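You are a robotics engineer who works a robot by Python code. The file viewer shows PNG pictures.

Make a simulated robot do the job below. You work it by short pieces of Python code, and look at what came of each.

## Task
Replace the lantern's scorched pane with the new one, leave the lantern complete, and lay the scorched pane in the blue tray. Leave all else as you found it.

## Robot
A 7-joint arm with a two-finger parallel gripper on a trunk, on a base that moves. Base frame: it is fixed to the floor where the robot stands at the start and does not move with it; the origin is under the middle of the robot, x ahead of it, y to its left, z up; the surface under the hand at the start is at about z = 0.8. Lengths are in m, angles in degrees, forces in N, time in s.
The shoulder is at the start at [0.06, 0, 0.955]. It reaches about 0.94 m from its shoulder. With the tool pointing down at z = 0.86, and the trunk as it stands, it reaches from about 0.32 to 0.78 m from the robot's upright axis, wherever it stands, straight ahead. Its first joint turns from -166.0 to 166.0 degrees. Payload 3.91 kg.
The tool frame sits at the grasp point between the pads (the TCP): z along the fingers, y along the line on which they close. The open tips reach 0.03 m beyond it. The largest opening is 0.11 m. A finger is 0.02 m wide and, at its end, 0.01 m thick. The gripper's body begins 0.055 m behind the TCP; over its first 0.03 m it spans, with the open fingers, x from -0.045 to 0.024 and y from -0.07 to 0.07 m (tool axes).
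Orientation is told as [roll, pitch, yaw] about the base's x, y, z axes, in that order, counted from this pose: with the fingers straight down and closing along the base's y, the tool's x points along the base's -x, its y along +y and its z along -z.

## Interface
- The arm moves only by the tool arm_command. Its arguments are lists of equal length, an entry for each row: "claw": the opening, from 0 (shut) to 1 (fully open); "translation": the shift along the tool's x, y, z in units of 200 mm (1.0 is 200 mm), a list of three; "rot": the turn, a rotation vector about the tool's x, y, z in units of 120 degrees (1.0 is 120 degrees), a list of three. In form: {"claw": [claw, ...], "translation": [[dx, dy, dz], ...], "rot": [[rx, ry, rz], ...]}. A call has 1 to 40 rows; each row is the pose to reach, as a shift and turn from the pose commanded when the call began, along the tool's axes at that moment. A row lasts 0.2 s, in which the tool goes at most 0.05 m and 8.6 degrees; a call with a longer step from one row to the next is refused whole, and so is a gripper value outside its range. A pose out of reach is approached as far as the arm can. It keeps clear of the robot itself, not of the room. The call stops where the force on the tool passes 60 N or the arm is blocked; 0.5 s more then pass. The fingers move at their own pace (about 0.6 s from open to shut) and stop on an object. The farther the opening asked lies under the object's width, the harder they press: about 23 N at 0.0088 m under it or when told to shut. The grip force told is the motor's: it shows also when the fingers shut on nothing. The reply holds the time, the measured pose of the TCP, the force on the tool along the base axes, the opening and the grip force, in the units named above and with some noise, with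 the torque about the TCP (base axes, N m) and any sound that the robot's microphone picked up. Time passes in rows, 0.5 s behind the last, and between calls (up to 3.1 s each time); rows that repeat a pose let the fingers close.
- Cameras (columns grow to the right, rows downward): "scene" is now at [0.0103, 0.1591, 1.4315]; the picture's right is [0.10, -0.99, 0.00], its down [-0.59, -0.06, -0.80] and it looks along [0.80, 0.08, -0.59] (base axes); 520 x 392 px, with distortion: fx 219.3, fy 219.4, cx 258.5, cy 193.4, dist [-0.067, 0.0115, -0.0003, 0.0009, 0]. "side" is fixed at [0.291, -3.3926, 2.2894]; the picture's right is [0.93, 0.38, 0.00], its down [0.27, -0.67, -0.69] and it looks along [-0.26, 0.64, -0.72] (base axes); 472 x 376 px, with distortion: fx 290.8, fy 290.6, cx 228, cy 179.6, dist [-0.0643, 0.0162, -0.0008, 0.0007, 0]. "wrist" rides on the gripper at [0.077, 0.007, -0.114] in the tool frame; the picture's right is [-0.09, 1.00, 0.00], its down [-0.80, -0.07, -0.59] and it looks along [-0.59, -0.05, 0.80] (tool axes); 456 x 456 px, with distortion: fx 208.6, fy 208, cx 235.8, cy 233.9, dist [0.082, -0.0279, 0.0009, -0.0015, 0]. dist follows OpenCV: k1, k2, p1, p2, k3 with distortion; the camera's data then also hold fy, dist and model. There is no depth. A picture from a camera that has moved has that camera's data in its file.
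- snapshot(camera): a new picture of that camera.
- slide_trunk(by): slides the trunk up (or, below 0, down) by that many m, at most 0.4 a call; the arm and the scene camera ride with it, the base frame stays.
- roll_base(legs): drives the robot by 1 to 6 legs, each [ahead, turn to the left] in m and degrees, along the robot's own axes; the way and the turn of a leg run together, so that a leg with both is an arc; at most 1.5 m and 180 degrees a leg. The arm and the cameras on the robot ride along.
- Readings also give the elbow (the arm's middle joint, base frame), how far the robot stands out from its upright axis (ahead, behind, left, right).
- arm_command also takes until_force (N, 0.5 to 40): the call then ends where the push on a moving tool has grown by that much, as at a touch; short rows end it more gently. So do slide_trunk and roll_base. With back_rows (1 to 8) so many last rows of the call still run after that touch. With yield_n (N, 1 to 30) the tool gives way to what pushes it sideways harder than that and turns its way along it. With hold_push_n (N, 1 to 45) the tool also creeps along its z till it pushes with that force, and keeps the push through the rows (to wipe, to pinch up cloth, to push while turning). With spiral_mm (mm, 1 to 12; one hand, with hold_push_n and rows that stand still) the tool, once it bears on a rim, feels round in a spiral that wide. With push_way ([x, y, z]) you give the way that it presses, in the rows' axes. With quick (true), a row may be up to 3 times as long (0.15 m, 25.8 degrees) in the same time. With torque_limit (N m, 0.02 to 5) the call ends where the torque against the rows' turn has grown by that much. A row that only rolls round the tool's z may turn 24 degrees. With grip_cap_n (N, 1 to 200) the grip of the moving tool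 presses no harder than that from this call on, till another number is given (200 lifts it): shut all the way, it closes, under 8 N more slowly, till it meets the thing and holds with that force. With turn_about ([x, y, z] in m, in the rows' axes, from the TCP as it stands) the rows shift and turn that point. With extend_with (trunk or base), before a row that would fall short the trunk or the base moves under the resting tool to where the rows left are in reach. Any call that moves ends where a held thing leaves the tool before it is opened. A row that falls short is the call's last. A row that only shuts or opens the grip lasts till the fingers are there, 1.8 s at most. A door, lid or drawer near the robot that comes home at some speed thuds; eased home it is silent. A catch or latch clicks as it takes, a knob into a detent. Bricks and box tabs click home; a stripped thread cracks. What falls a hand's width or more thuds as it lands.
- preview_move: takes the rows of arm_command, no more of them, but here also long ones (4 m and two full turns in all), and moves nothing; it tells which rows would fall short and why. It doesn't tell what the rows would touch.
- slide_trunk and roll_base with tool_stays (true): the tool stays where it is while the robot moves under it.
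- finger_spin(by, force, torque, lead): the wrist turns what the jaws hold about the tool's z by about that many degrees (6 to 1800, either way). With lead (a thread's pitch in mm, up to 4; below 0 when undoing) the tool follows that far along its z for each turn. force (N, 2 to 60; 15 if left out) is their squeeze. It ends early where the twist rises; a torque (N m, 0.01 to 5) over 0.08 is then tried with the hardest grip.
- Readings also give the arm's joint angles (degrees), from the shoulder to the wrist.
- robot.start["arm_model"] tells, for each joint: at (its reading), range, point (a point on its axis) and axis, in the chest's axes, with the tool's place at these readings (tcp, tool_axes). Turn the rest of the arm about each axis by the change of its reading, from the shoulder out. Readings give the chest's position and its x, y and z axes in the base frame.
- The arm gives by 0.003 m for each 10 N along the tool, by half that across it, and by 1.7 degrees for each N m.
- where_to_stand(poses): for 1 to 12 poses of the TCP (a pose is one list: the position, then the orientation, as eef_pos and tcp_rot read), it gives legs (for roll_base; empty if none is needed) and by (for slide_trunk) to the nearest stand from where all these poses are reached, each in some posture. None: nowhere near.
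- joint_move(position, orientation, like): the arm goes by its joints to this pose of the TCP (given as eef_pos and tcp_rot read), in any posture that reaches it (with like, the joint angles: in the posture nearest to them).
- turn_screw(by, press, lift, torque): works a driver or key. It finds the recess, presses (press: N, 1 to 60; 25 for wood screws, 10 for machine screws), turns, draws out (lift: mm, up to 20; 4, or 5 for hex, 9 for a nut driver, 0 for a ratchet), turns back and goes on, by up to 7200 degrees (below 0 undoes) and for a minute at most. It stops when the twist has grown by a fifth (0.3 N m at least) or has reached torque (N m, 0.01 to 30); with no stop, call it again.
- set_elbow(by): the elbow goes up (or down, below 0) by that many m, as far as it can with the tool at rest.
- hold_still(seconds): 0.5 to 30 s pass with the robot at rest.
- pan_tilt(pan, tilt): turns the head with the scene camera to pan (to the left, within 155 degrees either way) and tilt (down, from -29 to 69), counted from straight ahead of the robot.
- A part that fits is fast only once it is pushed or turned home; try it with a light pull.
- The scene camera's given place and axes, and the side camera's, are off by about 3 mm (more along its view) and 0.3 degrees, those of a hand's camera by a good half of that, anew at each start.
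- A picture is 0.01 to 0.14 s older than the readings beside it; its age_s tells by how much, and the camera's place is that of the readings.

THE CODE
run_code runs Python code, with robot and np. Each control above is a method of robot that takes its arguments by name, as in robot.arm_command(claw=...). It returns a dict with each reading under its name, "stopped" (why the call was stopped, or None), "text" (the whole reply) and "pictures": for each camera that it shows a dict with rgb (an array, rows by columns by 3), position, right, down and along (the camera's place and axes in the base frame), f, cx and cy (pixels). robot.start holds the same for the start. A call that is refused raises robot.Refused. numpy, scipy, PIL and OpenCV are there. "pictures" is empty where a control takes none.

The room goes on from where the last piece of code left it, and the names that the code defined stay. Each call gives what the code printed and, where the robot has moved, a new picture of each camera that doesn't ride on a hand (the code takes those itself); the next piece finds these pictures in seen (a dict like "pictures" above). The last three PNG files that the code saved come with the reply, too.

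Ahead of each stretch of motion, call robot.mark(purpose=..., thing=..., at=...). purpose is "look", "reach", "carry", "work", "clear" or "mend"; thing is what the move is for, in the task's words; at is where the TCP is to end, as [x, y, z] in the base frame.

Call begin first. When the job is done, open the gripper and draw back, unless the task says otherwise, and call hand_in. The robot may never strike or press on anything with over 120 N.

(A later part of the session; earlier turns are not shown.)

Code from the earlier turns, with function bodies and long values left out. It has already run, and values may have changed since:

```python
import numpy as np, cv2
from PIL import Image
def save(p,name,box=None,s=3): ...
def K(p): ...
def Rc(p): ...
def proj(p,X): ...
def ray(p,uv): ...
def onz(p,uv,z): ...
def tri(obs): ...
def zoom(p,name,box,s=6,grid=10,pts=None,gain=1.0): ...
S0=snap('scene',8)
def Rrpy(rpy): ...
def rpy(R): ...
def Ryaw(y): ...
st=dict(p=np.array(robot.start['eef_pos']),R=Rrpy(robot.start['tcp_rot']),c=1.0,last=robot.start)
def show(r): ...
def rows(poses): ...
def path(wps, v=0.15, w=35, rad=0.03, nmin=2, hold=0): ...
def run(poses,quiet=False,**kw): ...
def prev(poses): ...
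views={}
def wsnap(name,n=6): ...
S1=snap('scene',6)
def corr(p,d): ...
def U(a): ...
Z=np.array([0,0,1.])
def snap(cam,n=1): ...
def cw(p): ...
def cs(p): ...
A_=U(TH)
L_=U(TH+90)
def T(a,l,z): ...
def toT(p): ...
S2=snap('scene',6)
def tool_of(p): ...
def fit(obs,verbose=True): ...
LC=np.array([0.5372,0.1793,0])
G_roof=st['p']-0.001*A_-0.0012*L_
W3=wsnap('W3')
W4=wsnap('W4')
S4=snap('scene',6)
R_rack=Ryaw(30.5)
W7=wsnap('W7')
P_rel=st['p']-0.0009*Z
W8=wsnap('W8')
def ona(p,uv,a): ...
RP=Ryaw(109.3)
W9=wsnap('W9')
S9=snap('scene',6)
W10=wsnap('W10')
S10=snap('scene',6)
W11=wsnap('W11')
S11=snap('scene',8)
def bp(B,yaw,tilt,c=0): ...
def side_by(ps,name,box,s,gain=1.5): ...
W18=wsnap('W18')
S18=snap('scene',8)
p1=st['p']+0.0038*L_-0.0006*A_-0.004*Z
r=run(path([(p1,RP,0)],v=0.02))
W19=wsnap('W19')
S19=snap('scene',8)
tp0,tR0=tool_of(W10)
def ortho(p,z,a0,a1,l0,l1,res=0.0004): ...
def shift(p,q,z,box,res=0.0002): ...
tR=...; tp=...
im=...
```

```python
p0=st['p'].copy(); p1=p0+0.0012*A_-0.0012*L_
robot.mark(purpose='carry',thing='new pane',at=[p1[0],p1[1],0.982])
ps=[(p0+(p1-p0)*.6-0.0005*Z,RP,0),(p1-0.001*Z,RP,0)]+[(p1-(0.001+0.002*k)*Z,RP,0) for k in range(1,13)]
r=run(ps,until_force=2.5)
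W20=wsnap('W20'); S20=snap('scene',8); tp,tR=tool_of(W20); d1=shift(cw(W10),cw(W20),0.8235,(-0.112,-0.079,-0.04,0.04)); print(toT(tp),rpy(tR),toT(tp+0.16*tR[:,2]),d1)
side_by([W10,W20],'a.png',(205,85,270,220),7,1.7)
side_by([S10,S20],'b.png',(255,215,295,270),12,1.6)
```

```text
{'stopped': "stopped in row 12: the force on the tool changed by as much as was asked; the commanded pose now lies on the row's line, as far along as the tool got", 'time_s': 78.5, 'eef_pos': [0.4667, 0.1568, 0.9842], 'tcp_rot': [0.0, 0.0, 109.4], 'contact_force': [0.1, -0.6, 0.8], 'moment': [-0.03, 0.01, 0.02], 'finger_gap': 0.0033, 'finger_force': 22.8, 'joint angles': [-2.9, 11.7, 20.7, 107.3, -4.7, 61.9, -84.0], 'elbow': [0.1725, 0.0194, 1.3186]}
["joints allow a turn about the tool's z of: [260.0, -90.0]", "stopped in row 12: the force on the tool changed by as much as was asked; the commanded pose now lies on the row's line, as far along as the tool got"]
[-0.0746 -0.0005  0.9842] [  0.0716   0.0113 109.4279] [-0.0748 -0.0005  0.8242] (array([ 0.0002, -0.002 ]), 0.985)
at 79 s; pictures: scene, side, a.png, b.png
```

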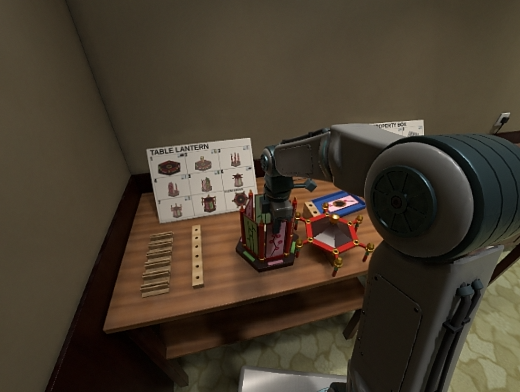

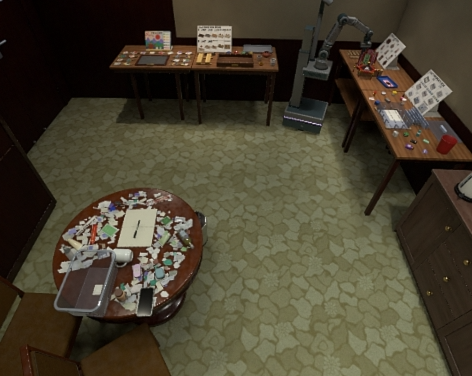

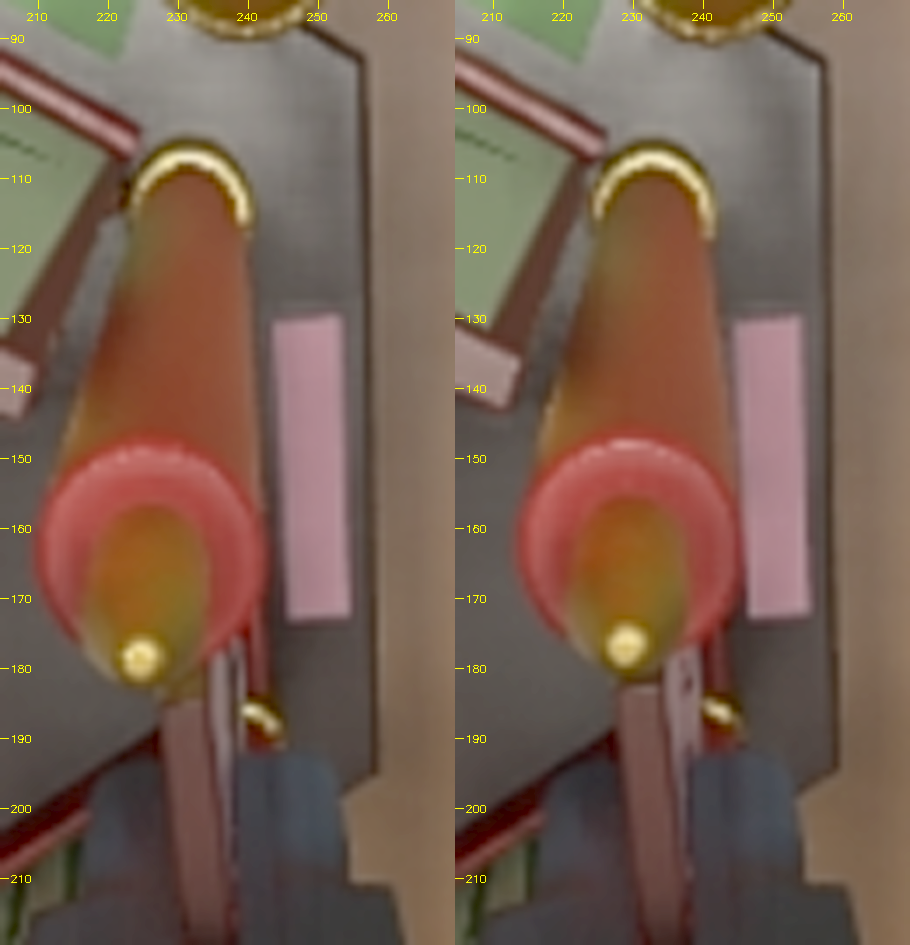

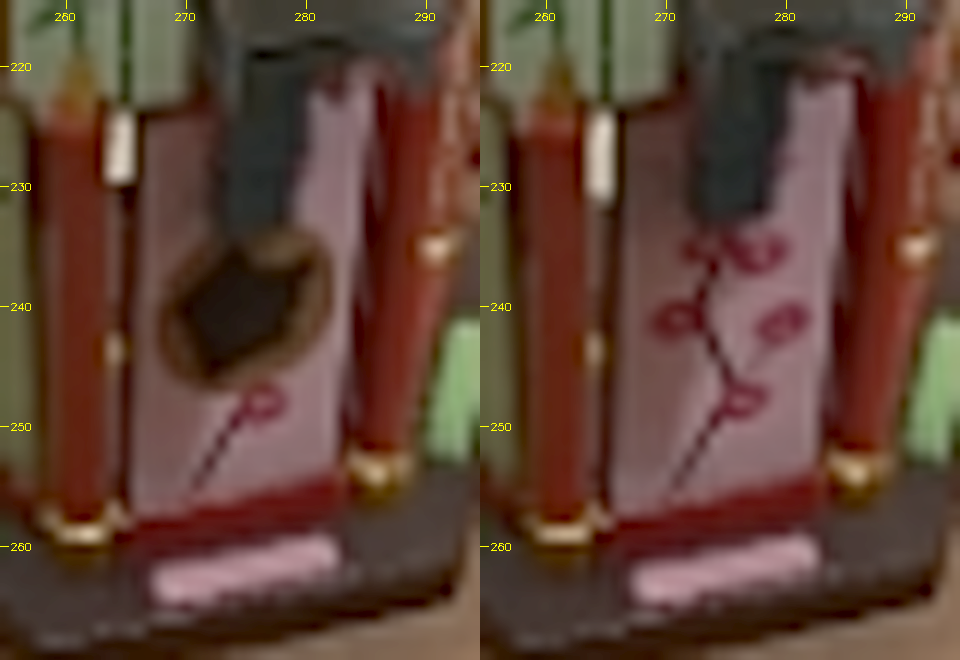

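```python
st['p']=np.r_[p1[:2],0.9835]; st['R']=RP
p0=st['p'].copy()
robot.mark(purpose='clear',thing='new pane',at=(p0+0.075*Z).tolist())
r=run([(p0,RP,0.1),(p0,RP,0.25)]+path([(p0+0.075*Z,RP,0.25)],v=0.09)[:0],quiet=True)
ps=path([(p0+0.085*Z,RP,0.27)],v=0.09)
r=run(ps)
W21=wsnap('W21'); S21=snap('scene',8)
side_by([W9,W21],'a.png',(150,60,290,250),5,1.5)
side_by([S9,S21],'b.png',(232,180,305,277),9,1.5)
```

```text
{'stopped': None, 'time_s': 81.4, 'eef_pos': [0.4672, 0.1561, 1.0697], 'tcp_rot': [-0.1, 0.1, 109.4], 'contact_force': [-1.1, -0.4, -0.6], 'moment': [0.0, 0.03, -0.02], 'finger_gap': 0.0292, 'finger_force': 0.0, 'joint angles': [-2.4, 8.1, 20.9, 97.0, -3.0, 75.4, -85.5], 'elbow': [0.148, 0.0189, 1.3269]}
["joints allow a turn about the tool's z of: [260.0, -90.0]"]
at 81 s; pictures: scene, side, a.png, b.png
```

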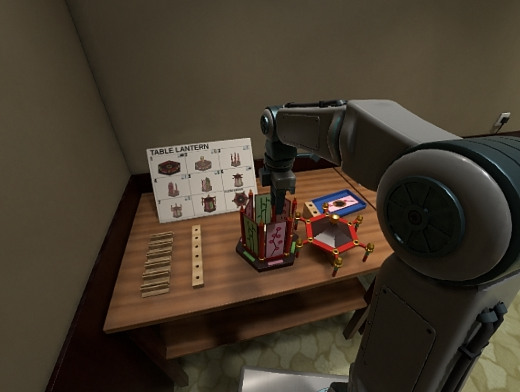

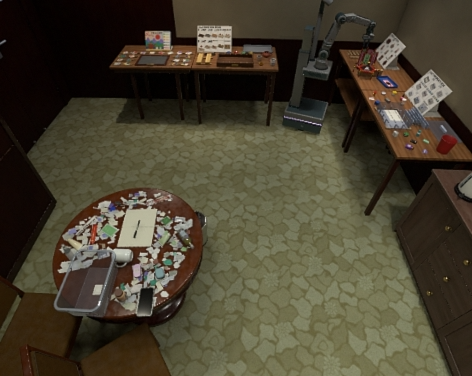

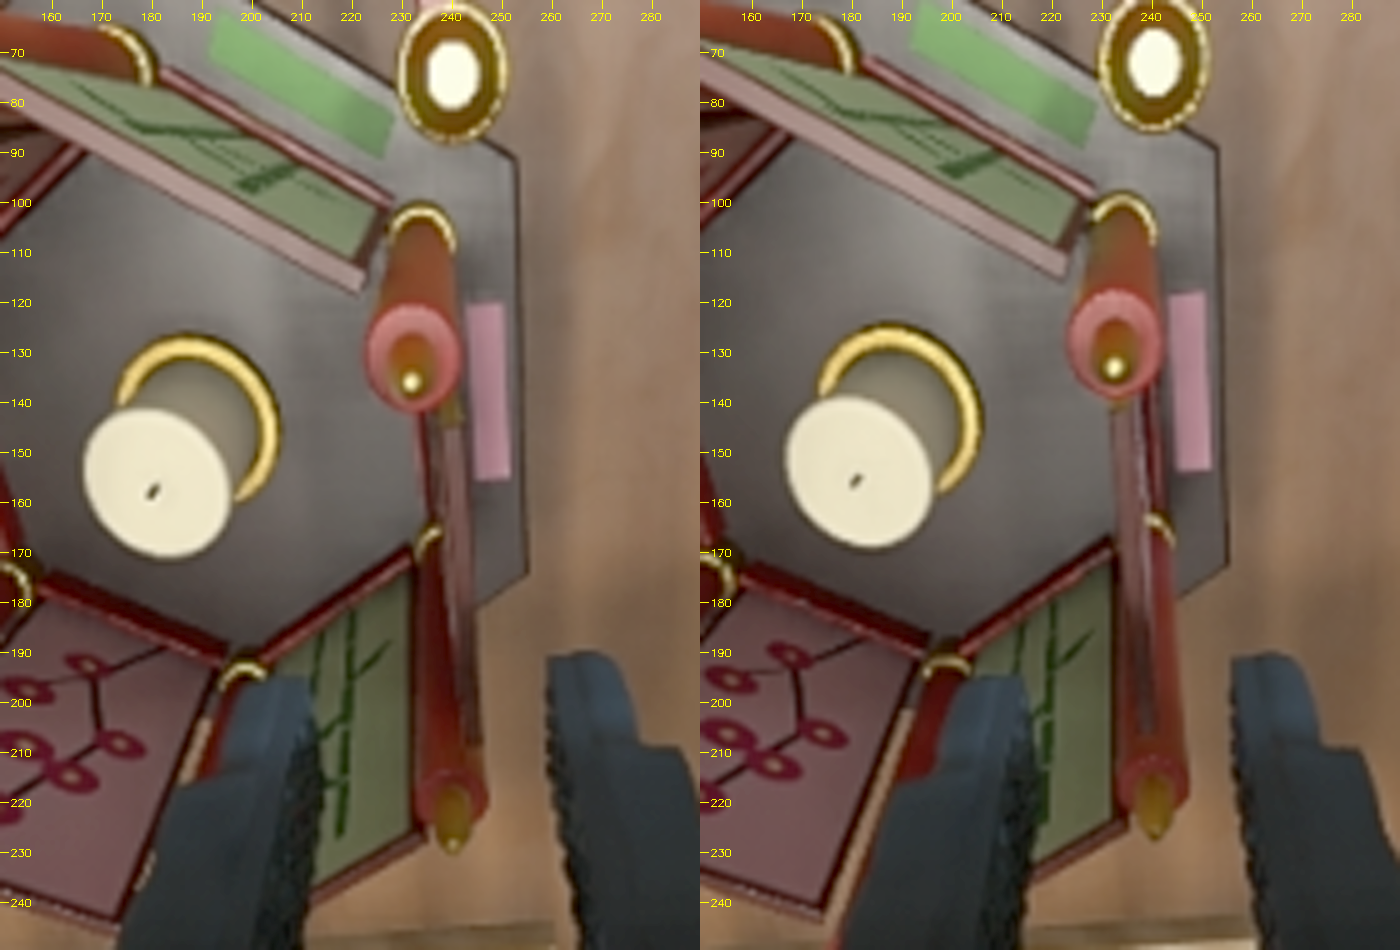

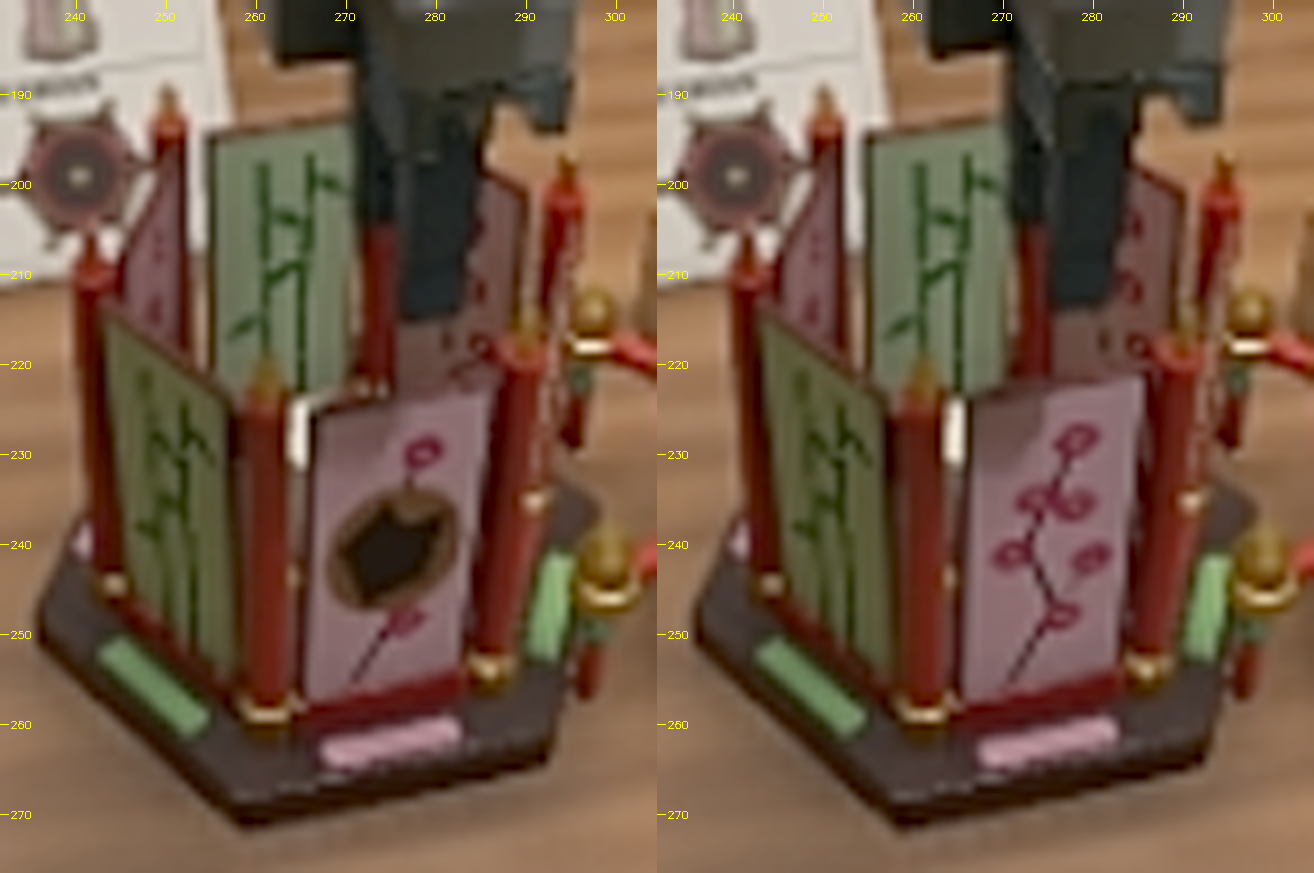

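```python
G2=P_rel.copy(); G2[2]=0.9545
robot.mark(purpose='reach',thing='lantern roof',at=G2.tolist())
ps=path([(T(-0.066,-0.12,1.075),Ryaw(60),0.38),(G2+0.075*Z,R_rack,0.45),(G2,R_rack,0.45)],v=0.11,w=38,rad=0.02)
for p,R,c in ps: print(toT(p),np.round(rpy(R)[2]),round(c,2))
r=run(ps)
W22=wsnap('W22'); tp,tR=tool_of(W22); print(toT(tp),rpy(tR))
side_by([W8,W22],'a.png',(120,40,350,265),3,1.3)
```

```text
[-0.0738 -0.0006  1.0687] 108.0 0.27
[-0.0733 -0.0091  1.0691] 105.0 0.28
[-0.0723 -0.0235  1.0699] 99.0 0.29
[-0.0711 -0.0414  1.0708] 92.0 0.31
[-0.07   -0.0594  1.0718] 84.0 0.33
[-0.0688 -0.0774  1.0727] 77.0 0.34
[-0.0676 -0.0954  1.0737] 70.0 0.36
[-0.0664 -0.1134  1.0735] 63.0 0.37
[-0.0648 -0.1315  1.0682] 56.0 0.39
[-0.0629 -0.1498  1.0585] 49.0 0.41
[-0.061  -0.1681  1.0483] 43.0 0.42
[-0.0591 -0.1863  1.0381] 36.0 0.44
[-0.0578 -0.1987  1.0245] 32.0 0.45
[-0.0575 -0.202   1.0055] 30.0 0.45
[-0.0575 -0.202   0.9845] 30.0 0.45
[-0.0575 -0.202   0.9679] 30.0 0.45
[-0.0575 -0.202   0.9578] 30.0 0.45
[-0.0575 -0.202   0.9545] 30.0 0.45
{'stopped': None, 'time_s': 85.4, 'eef_pos': [0.5512, -0.0288, 0.9536], 'tcp_rot': [0.1, 0.2, 30.5], 'contact_force': [-0.5, 0.3, -0.2], 'moment': [0.03, -0.01, -0.02], 'finger_gap': 0.0496, 'finger_force': 0.1, 'joint angles': [6.4, 20.4, 3.7, 99.2, -1.4, 60.6, -32.7], 'elbow': [0.2255, -0.0158, 1.2984]}
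["joints allow a turn about the tool's z of: [260.0, -190.0]"]
[-0.0581 -0.2006  0.9549] [ 0.1488  0.0712 30.3371]
at 85 s; pictures: scene, side, a.png
```

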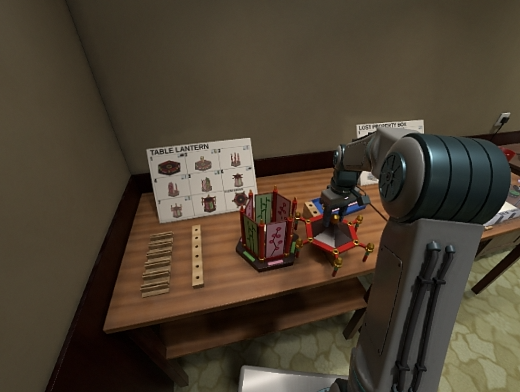

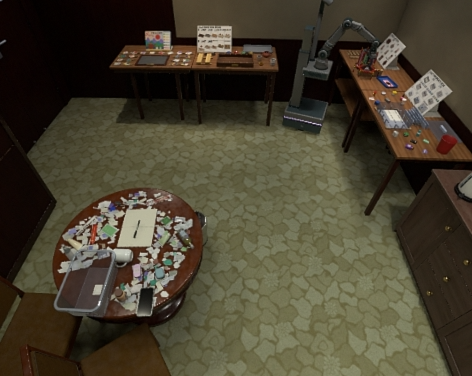

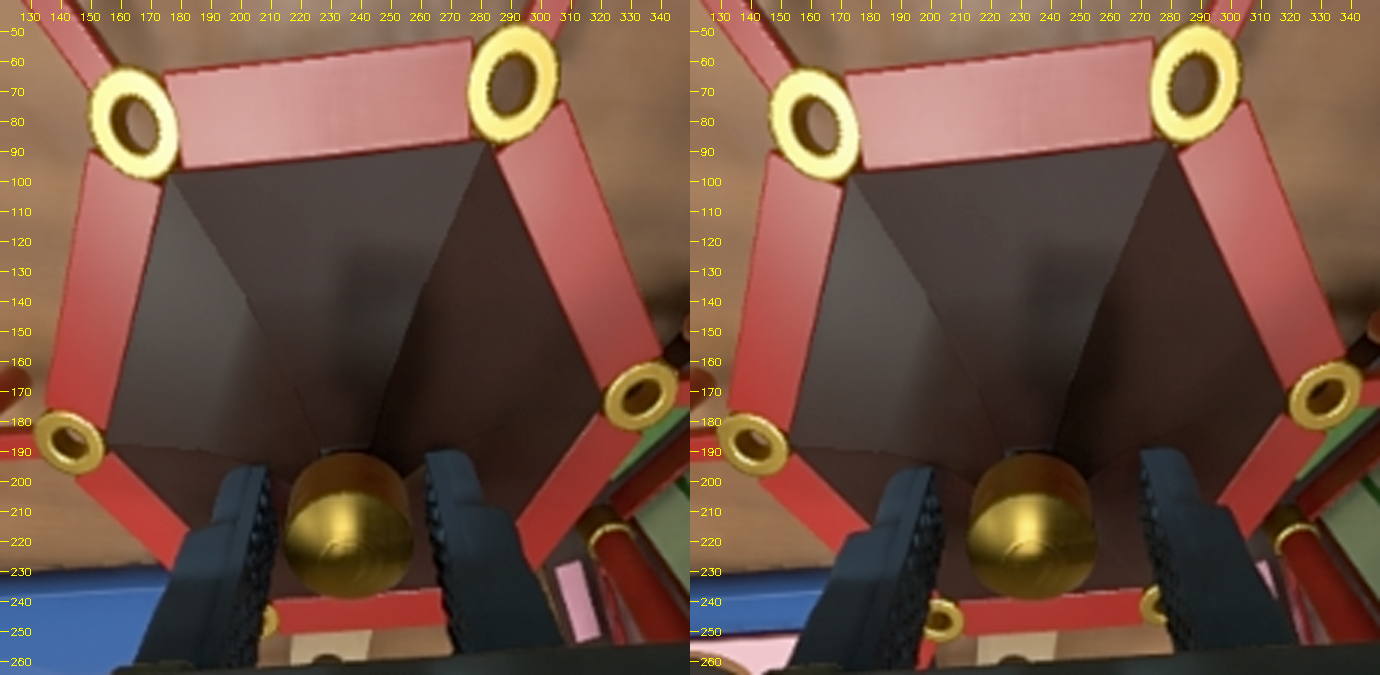

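```python
G3=G2-0.0016*R_rack[:,1]+0.0006*Z
r=run([(G3,R_rack,0.33),(G3,R_rack,0),(G3,R_rack,0)])
W23=wsnap('W23')
side_by([W7,W23],'a.png',(120,40,350,265),3,1.3)
```

```text
{'stopped': None, 'time_s': 86.2, 'eef_pos': [0.5516, -0.0301, 0.9547], 'tcp_rot': [0.1, 0.1, 30.5], 'contact_force': [-1.5, 0.2, -0.1], 'moment': [0.03, 0.02, -0.03], 'finger_gap': 0.0275, 'finger_force': 22.7, 'joint angles': [6.5, 20.5, 3.7, 98.9, -1.4, 60.8, -32.9], 'elbow': [0.2264, -0.0185, 1.2986]}
['mean force: [-0.85, 0.39, 0.03]', "joints allow a turn about the tool's z of: [260.0, -150.0]"]
at 86 s; pictures: scene, side, a.png
```

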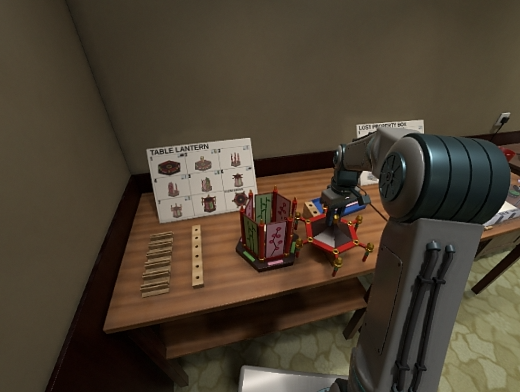

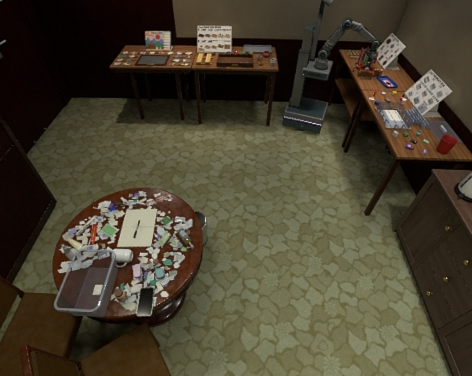

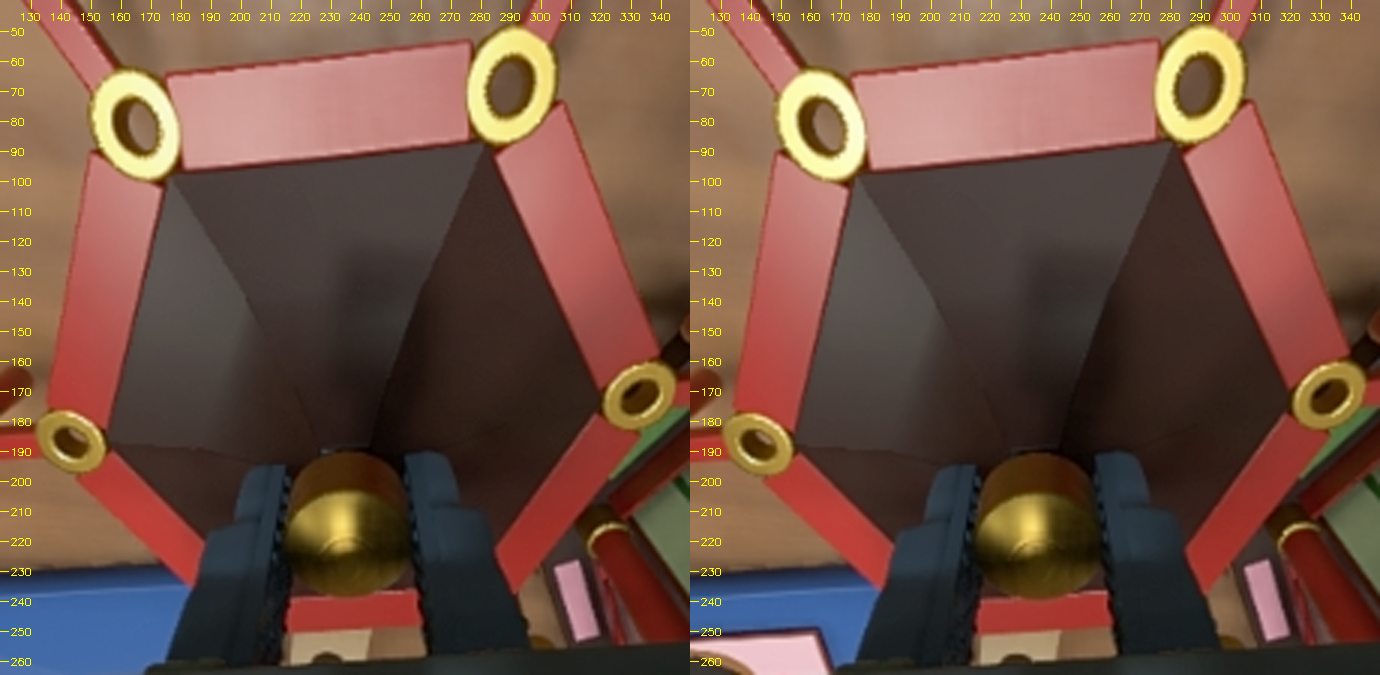

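```python
RR=Ryaw(19.5)
robot.mark(purpose='carry',thing='lantern roof',at=G_roof.tolist())
u1=G3.copy(); u1[2]=1.19; u2=G_roof.copy(); u2[2]=1.19
ps=path([(u1,R_rack,0),(u2,RR,0),(G_roof+0.035*Z,RR,0)],v=0.10,rad=0.035); prev(ps)
r=run(ps)
W24=wsnap('W24'); S24=snap('scene',8); tp,tR=tool_of(W24); print(toT(tp),rpy(tR),toT(tool_of(W4)[0]))
side_by([W4,W24],'a.png',(120,30,350,265),3,1.3)
side_by([S4,S24],'b.png',(220,165,320,275),7,1.4)
```

```text
30 every row is in reach
{'stopped': None, 'time_s': 92.5, 'eef_pos': [0.5371, 0.1796, 1.1089], 'tcp_rot': [-0.1, 0.3, 19.9], 'contact_force': [0.3, -0.6, -4.0], 'moment': [0.01, -0.02, 0.06], 'finger_gap': 0.0275, 'finger_force': 23.1, 'joint angles': [-14.2, 19.0, 8.8, 75.5, -2.9, 85.9, 3.0], 'elbow': [0.2141, 0.0484, 1.3003]}
["joints allow a turn about the tool's z of: [180.0, -210.0]"]
[-0.0002 -0.0004  1.11  ] [ 0.0435  0.1885 19.7415] [ 0.0004 -0.0012  1.1087]
at 93 s; pictures: scene, side, a.png, b.png
```

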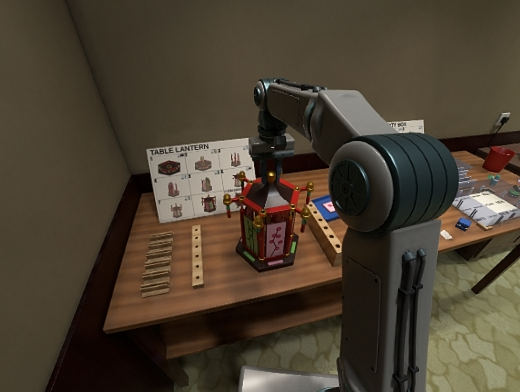

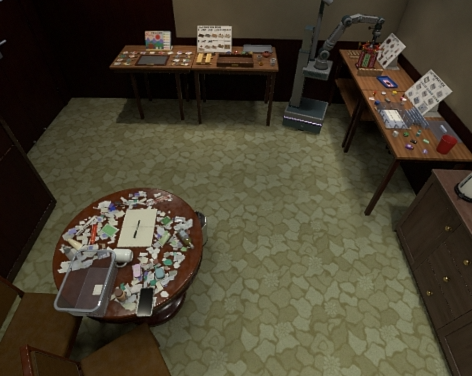

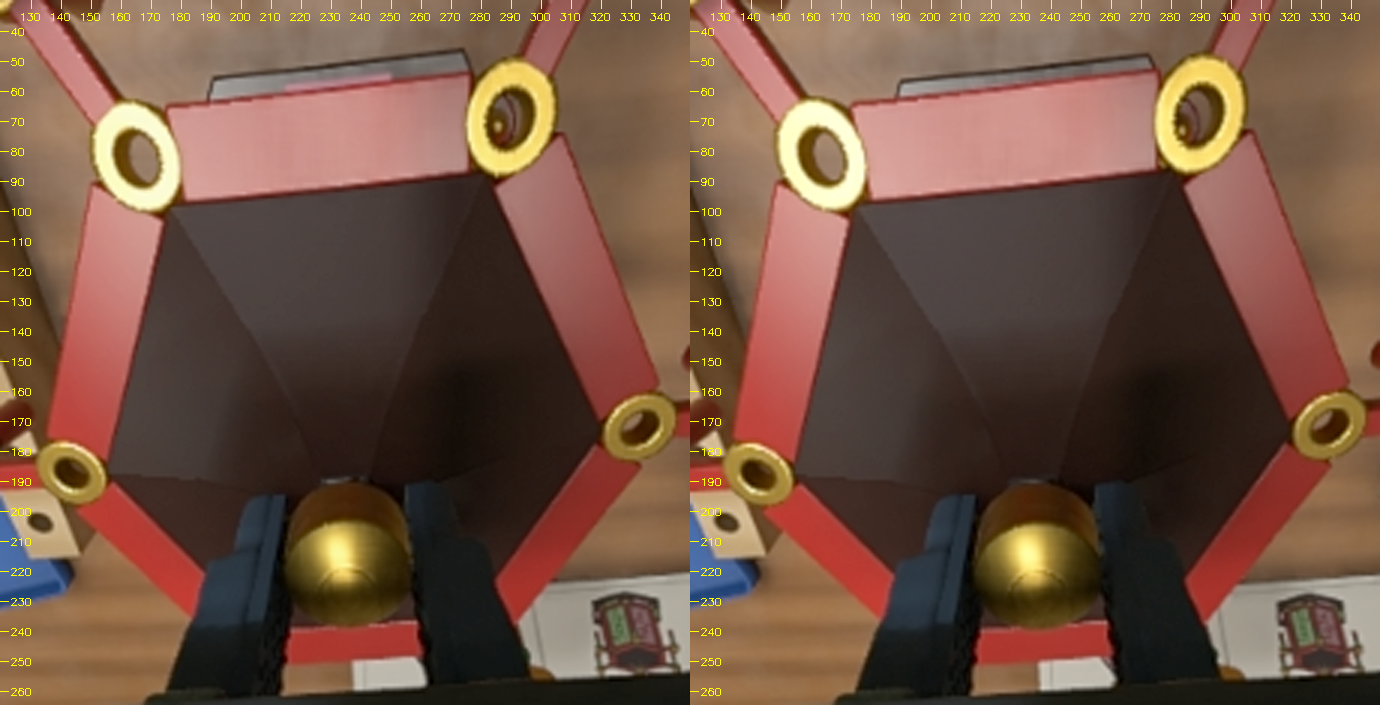

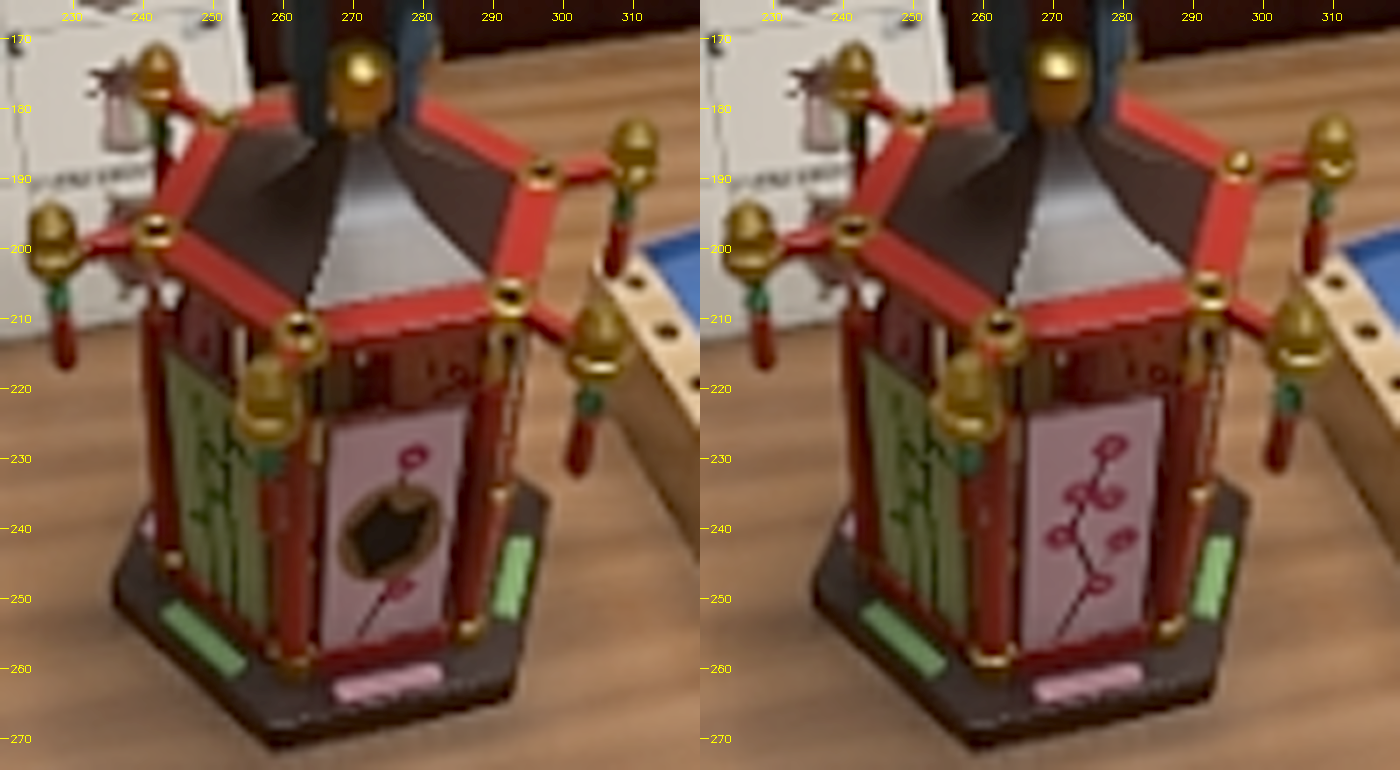

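```python
def collars(p,z):
    out=[]
    tp,tR=tool_of(p); c=cw(p)
    for i in (2,3,1,4):
        c0=toT(np.r_[tp[:2],z]+0.0855*U(rpy(tR)[2]+30+60*i)-0.001*A_)
        res=0.0001; im=ortho(c,z,c0[0]-0.016,c0[0]+0.016,c0[1]-0.016,c0[1]+0.016,res).astype(np.float32)
        y=im[...,1]-0.6*im[...,2]+0*im[...,0]
        g=np.arange(-120,121)*res; rr=np.hypot(*np.meshgrid(g,g)); t=((rr>0.0062)&(rr<0.0103)).astype(np.float32)
        m=cv2.matchTemplate(y,cv2.GaussianBlur(t,(0,0),4),cv2.TM_CCOEFF_NORMED); _,mx,_,loc=cv2.minMaxLoc(m)
        out.append([c0[0]-0.004+loc[1]*res,c0[1]-0.004+loc[0]*res,mx])
    return np.array(out)
def report(p,name):
    tp,tR=tool_of(p); z=1.0038+tp[2]-tool_of(W3)[0][2]
    C=collars(p,z)
    boxes=[(0.874,(-0.13,-0.01,-0.23,-0.175)),(0.8187,(-0.02,0.12,0.225,0.275)),(0.822,(-0.115,-0.097,-0.068,0.068))]
    print(name,'z',round(z,4)); print(C.T, 'yaw',np.degrees(np.arctan2(-(C[0,0]-C[1,0]),C[0,1]-C[1,1])),np.degrees(np.arctan2(-(C[2,0]-C[3,0]),C[2,1]-C[3,1])))
    print([shift(cw(W3),cw(p),zz,b) for zz,b in boxes])
for n in('W2','W3','W4','W24'): report(views[n],n)
side_by([W3,W4,W24],'a.png',(268,42,312,95),10,1.5)
side_by([W3,W4,W24],'b.png',(143,55,200,108),8,1.5)
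```

```text
W2 z 1.0034
[[-0.0741 -0.0741 -0.     -0.0001]
 [ 0.0432 -0.0424  0.086  -0.0852]
 [ 0.8774  0.8575  0.7815  0.8357]] yaw -0.020985333638220492 -0.020985333638193625
[(array([ 0.0002, -0.0002]), 0.998), (array([ 0.001, -0.001]), 0.994), (array([ 0.0006, -0.0002]), 0.992)]
W3 z 1.0038
[[-0.0753 -0.0751 -0.0012 -0.001 ]
 [ 0.0425 -0.0431  0.0855 -0.086 ]
 [ 0.8793  0.8504  0.7982  0.8474]] yaw 0.1020104677550345 0.06842319660525872
[(array([0., 0.]), 1.0), (array([0., 0.]), 1.0), (array([0., 0.]), 1.0)]
W4 z 1.0387
[[-0.0749 -0.075  -0.0009 -0.001 ]
 [ 0.0414 -0.0441  0.0843 -0.0869]
 [ 0.8784  0.8586  0.8046  0.7322]] yaw -0.030347494638090312 -0.06377923404904944
[(array([0.0008, 0.001 ]), 0.997), (array([ 0.0018, -0.0004]), 0.703), (array([0.0012, 0.    ]), 0.943)]
W24 z 1.04
[[-0.0765 -0.0759 -0.0024 -0.001 ]
 [ 0.0418 -0.0445  0.0854 -0.0869]
 [ 0.9016  0.8855  0.811   0.7175]] yaw 0.4373783810802401 0.4713922980926981
[(array([0.0006, 0.0006]), 0.997), (array([ 0.0008, -0.0006]), 0.748), (array([0.0006, 0.0004]), 0.931)]
at 93 s; pictures: a.png, b.png
```

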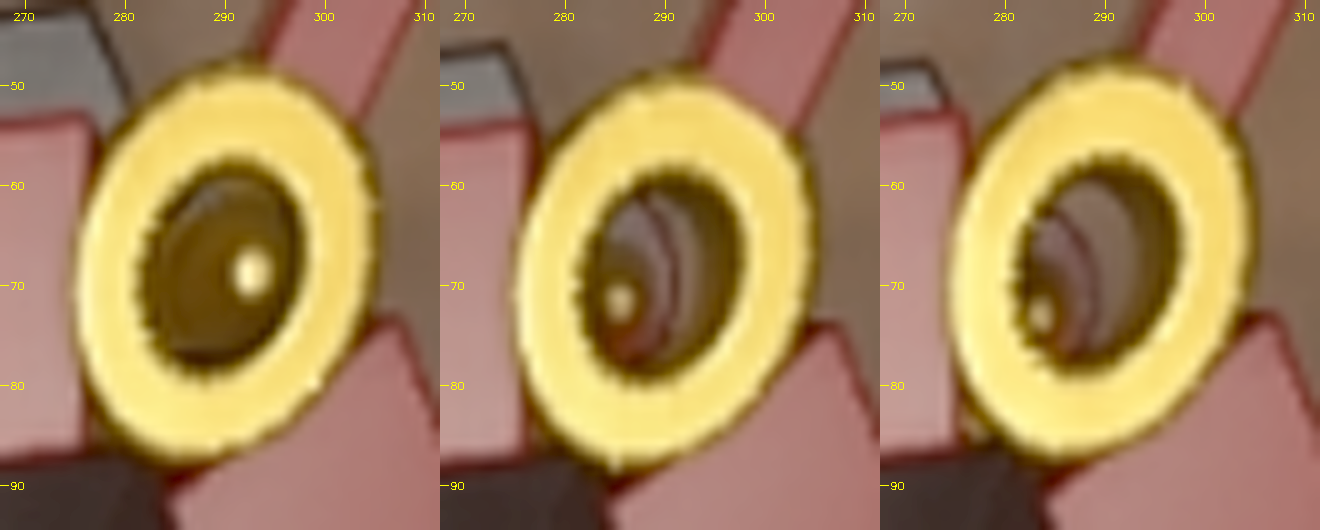

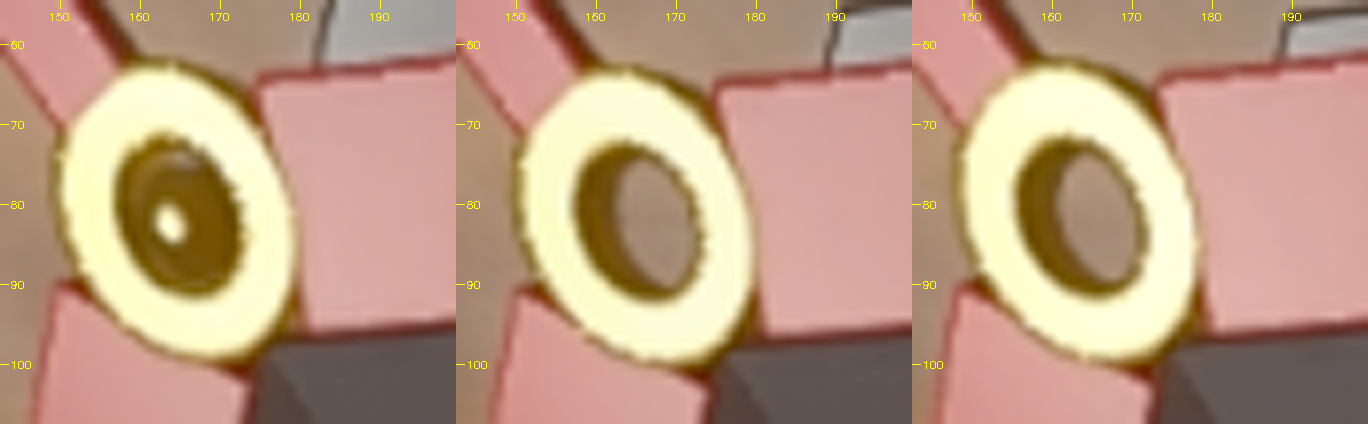

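```python
rel={}
for n,uv in(('W3',(292.7,68.8)),('W4',(285.7,71.6)),('W24',(283.7,73))):
    p=views[n]; z=1.0038+tool_of(p)[0][2]-tool_of(W3)[0][2]
    rel[n]=collars(p,z)[0,:2]-toT(onz(cw(p),uv,1.007))[:2]; print(n,rel[n]-rel['W3'])
dA=rel['W24']-rel['W3']; dy=np.radians(0.37)
dc=dA-dy*np.array([-0.043,-0.074]); print('centre offset',dc)
dc=0.5*(dc+np.array([-0.0014,-0.001])); print(dc)
p0=st['p'].copy(); p1=p0-dc[0]*A_-dc[1]*L_; R1=Rrpy([0,-0.1,19.15])
ps=[(p0+(p1-p0)*min(1,k/3)-Z*0.004*k,R1,0) for k in range(1,4)]+[(p1-Z*(0.012+0.0025*k),R1,0) for k in range(1,13)]
r=run(ps,until_force=5)
W25=wsnap('W25'); S25=snap('scene',8); tp,tR=tool_of(W25); print(toT(tp),rpy(tR),toT(tool_of(W3)[0]))
side_by([W3,W25],'a.png',(120,30,350,265),3,1.3)
side_by([S2,S25],'b.png',(220,165,320,275),7,1.4)
```

```text
W3 [0. 0.]
W4 [-0.0009 -0.0019]
W24 [-0.0021 -0.001 ]
centre offset [-0.0018 -0.0005]
[-0.0016 -0.0007]
{'stopped': "stopped in row 15: the force on the tool changed by as much as was asked; the commanded pose now lies on the row's line, as far along as the tool got", 'time_s': 95.9, 'eef_pos': [0.54, 0.1798, 1.0718], 'tcp_rot': [0.1, 0.2, 19.3], 'contact_force': [-1.1, 0.1, -2.3], 'moment': [0.09, -0.02, -0.02], 'finger_gap': 0.0275, 'finger_force': 22.6, 'joint angles': [-14.1, 19.5, 8.7, 80.8, -2.8, 80.1, 3.4], 'elbow': [0.2138, 0.0436, 1.2987]}
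["joints allow a turn about the tool's z of: [180.0, -220.0]", "stopped in row 15: the force on the tool changed by as much as was asked; the commanded pose now lies on the row's line, as far along as the tool got"]
[0.0035 0.0006 1.0728] [ 0.1501  0.1405 19.3247] [0.0006 0.     1.0737]
at 96 s; pictures: scene, side, a.png, b.png
```

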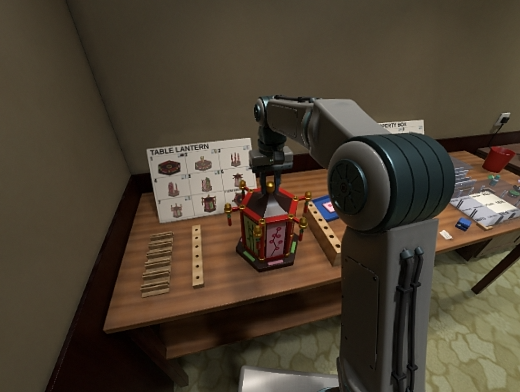

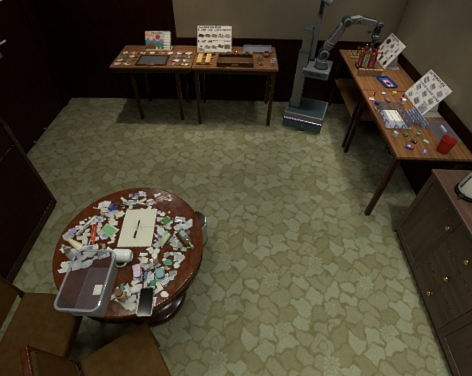

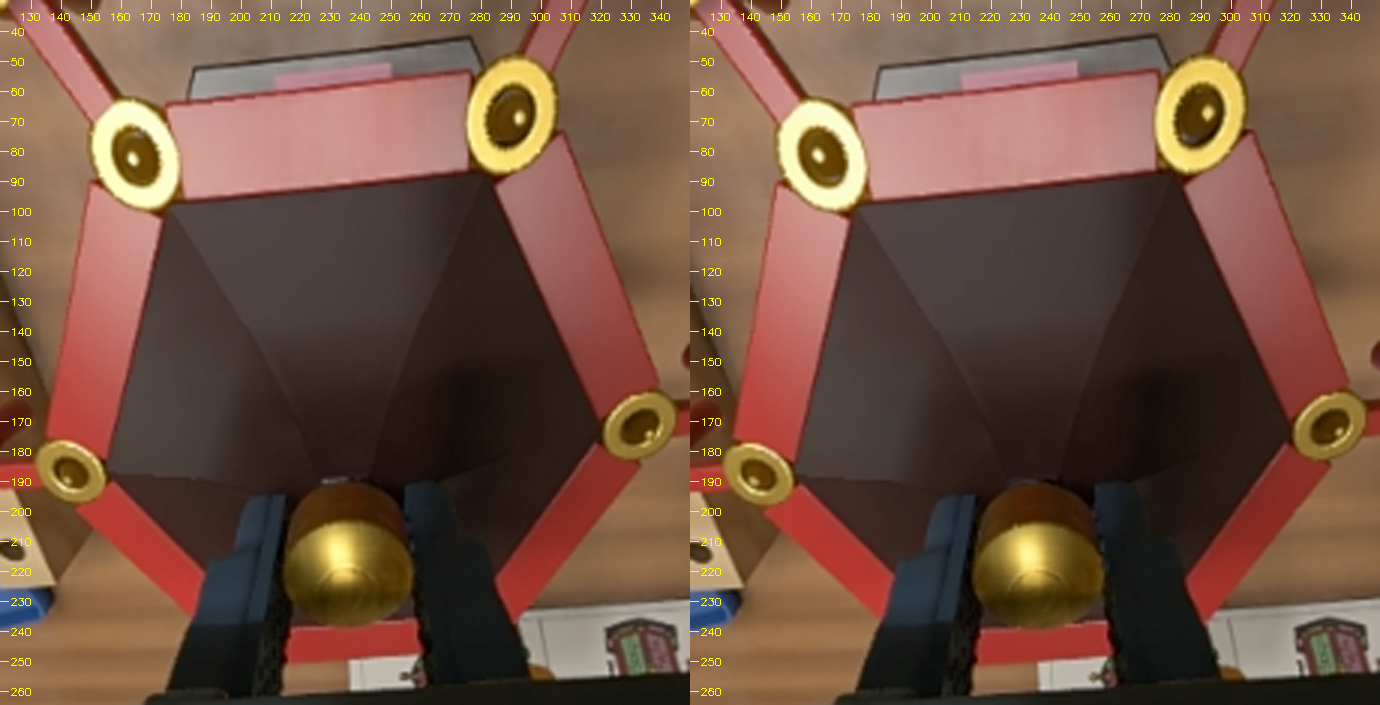

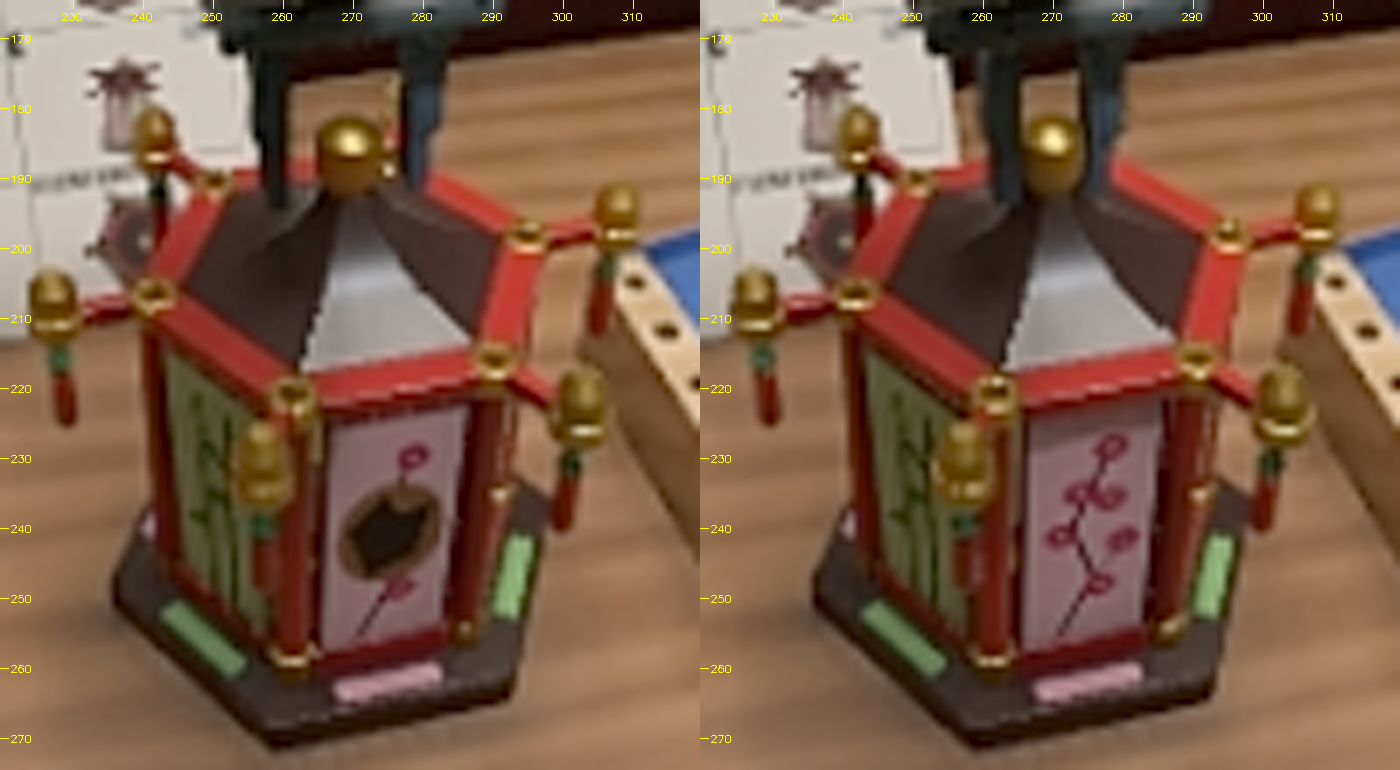

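```python
st['p']=np.r_[p1[:2],1.0725]; st['R']=R1
p0=st['p'].copy()
robot.mark(purpose='work',thing='lantern roof',at=(p0-0.001*Z).tolist())
r=run([(p0-0.0015*Z,R1,0),(p0-0.003*Z,R1,0),(p0-0.003*Z,R1,0),(p0-0.003*Z,R1,0)])
W26=wsnap('W26'); print(toT(tool_of(W26)[0]))
side_by([W3,W26],'a.png',(120,30,350,265),3,1.3)
```

```text
{'stopped': None, 'time_s': 96.8, 'eef_pos': [0.5398, 0.1797, 1.0718], 'tcp_rot': [0.1, 0.1, 19.3], 'contact_force': [-0.5, 2.2, 2.3], 'moment': [0.03, 0.03, 0.06], 'finger_gap': 0.0275, 'finger_force': 23.3, 'joint angles': [-14.1, 19.5, 8.7, 80.8, -2.8, 80.0, 3.4], 'elbow': [0.2138, 0.0436, 1.2987]}
['mean force: [-1.02, 2.24, 1.58]', "joints allow a turn about the tool's z of: [180.0, -220.0]"]
[0.0033 0.0007 1.0728]
at 97 s; pictures: scene, side, a.png
```

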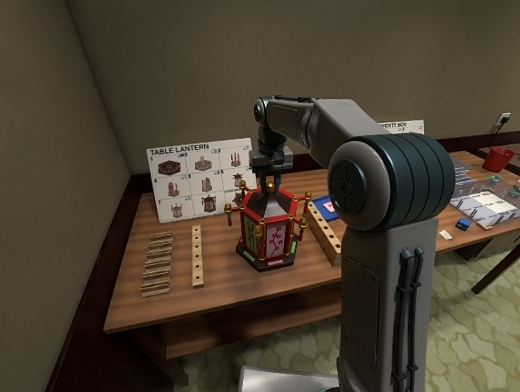

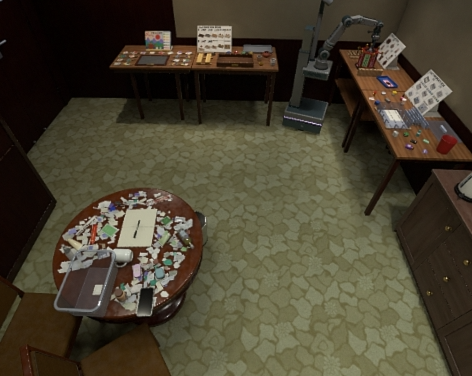

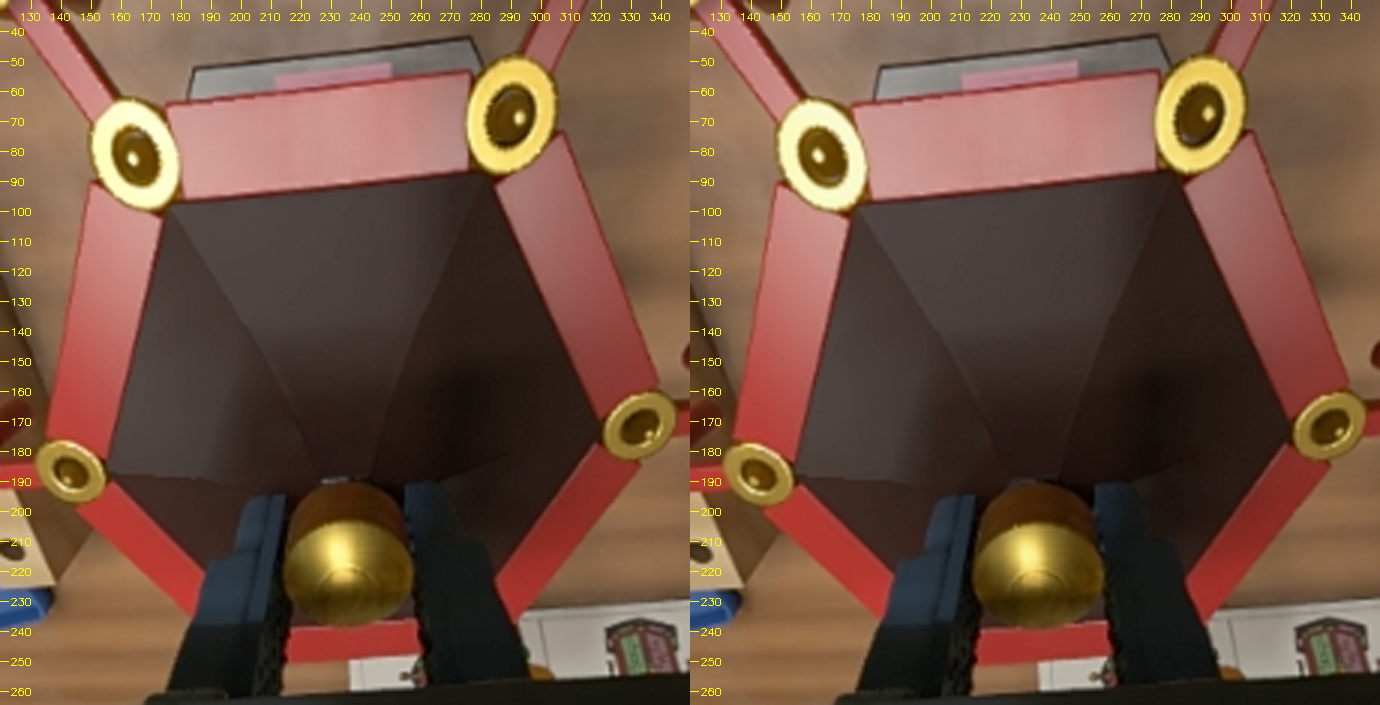

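```python
endp=np.array([0.485,0.155,1.23])
robot.mark(purpose='clear',thing='lantern roof',at=endp.tolist())
pa=p0-0.001*Z
sv=dict(st); st['p']=pa; st['c']=0.45
tail=path([(pa+0.075*Z,R1,0.8),(endp,R1,1.0)],v=0.11,rad=0.03); st.update(sv)
r=run([(pa,R1,0.0),(pa,R1,0.45)]+tail)
W27=wsnap('W27'); S27=snap('scene',8)
zoom(W27,'a.png',(0,0,456,280),3,grid=0,gain=1.2)
side_by([S1,S27],'b.png',(215,165,325,280),7,1.4)
side_by([S0,S27],'c.png',(100,120,440,340),2,1.3)
```

```text
{'stopped': None, 'time_s': 100.2, 'eef_pos': [0.4841, 0.1542, 1.23], 'tcp_rot': [0.0, -0.1, 19.4], 'contact_force': [0.4, 0.4, 0.3], 'moment': [0.03, 0.0, 0.02], 'finger_gap': 0.1076, 'finger_force': 0.1, 'joint angles': [-13.4, 12.3, 8.7, 64.7, -1.9, 103.0, 2.1], 'elbow': [0.1738, 0.0331, 1.3189]}
["joints allow a turn about the tool's z of: [170.0, -180.0]"]
at 100 s; pictures: scene, side, a.png, b.png, c.png
```

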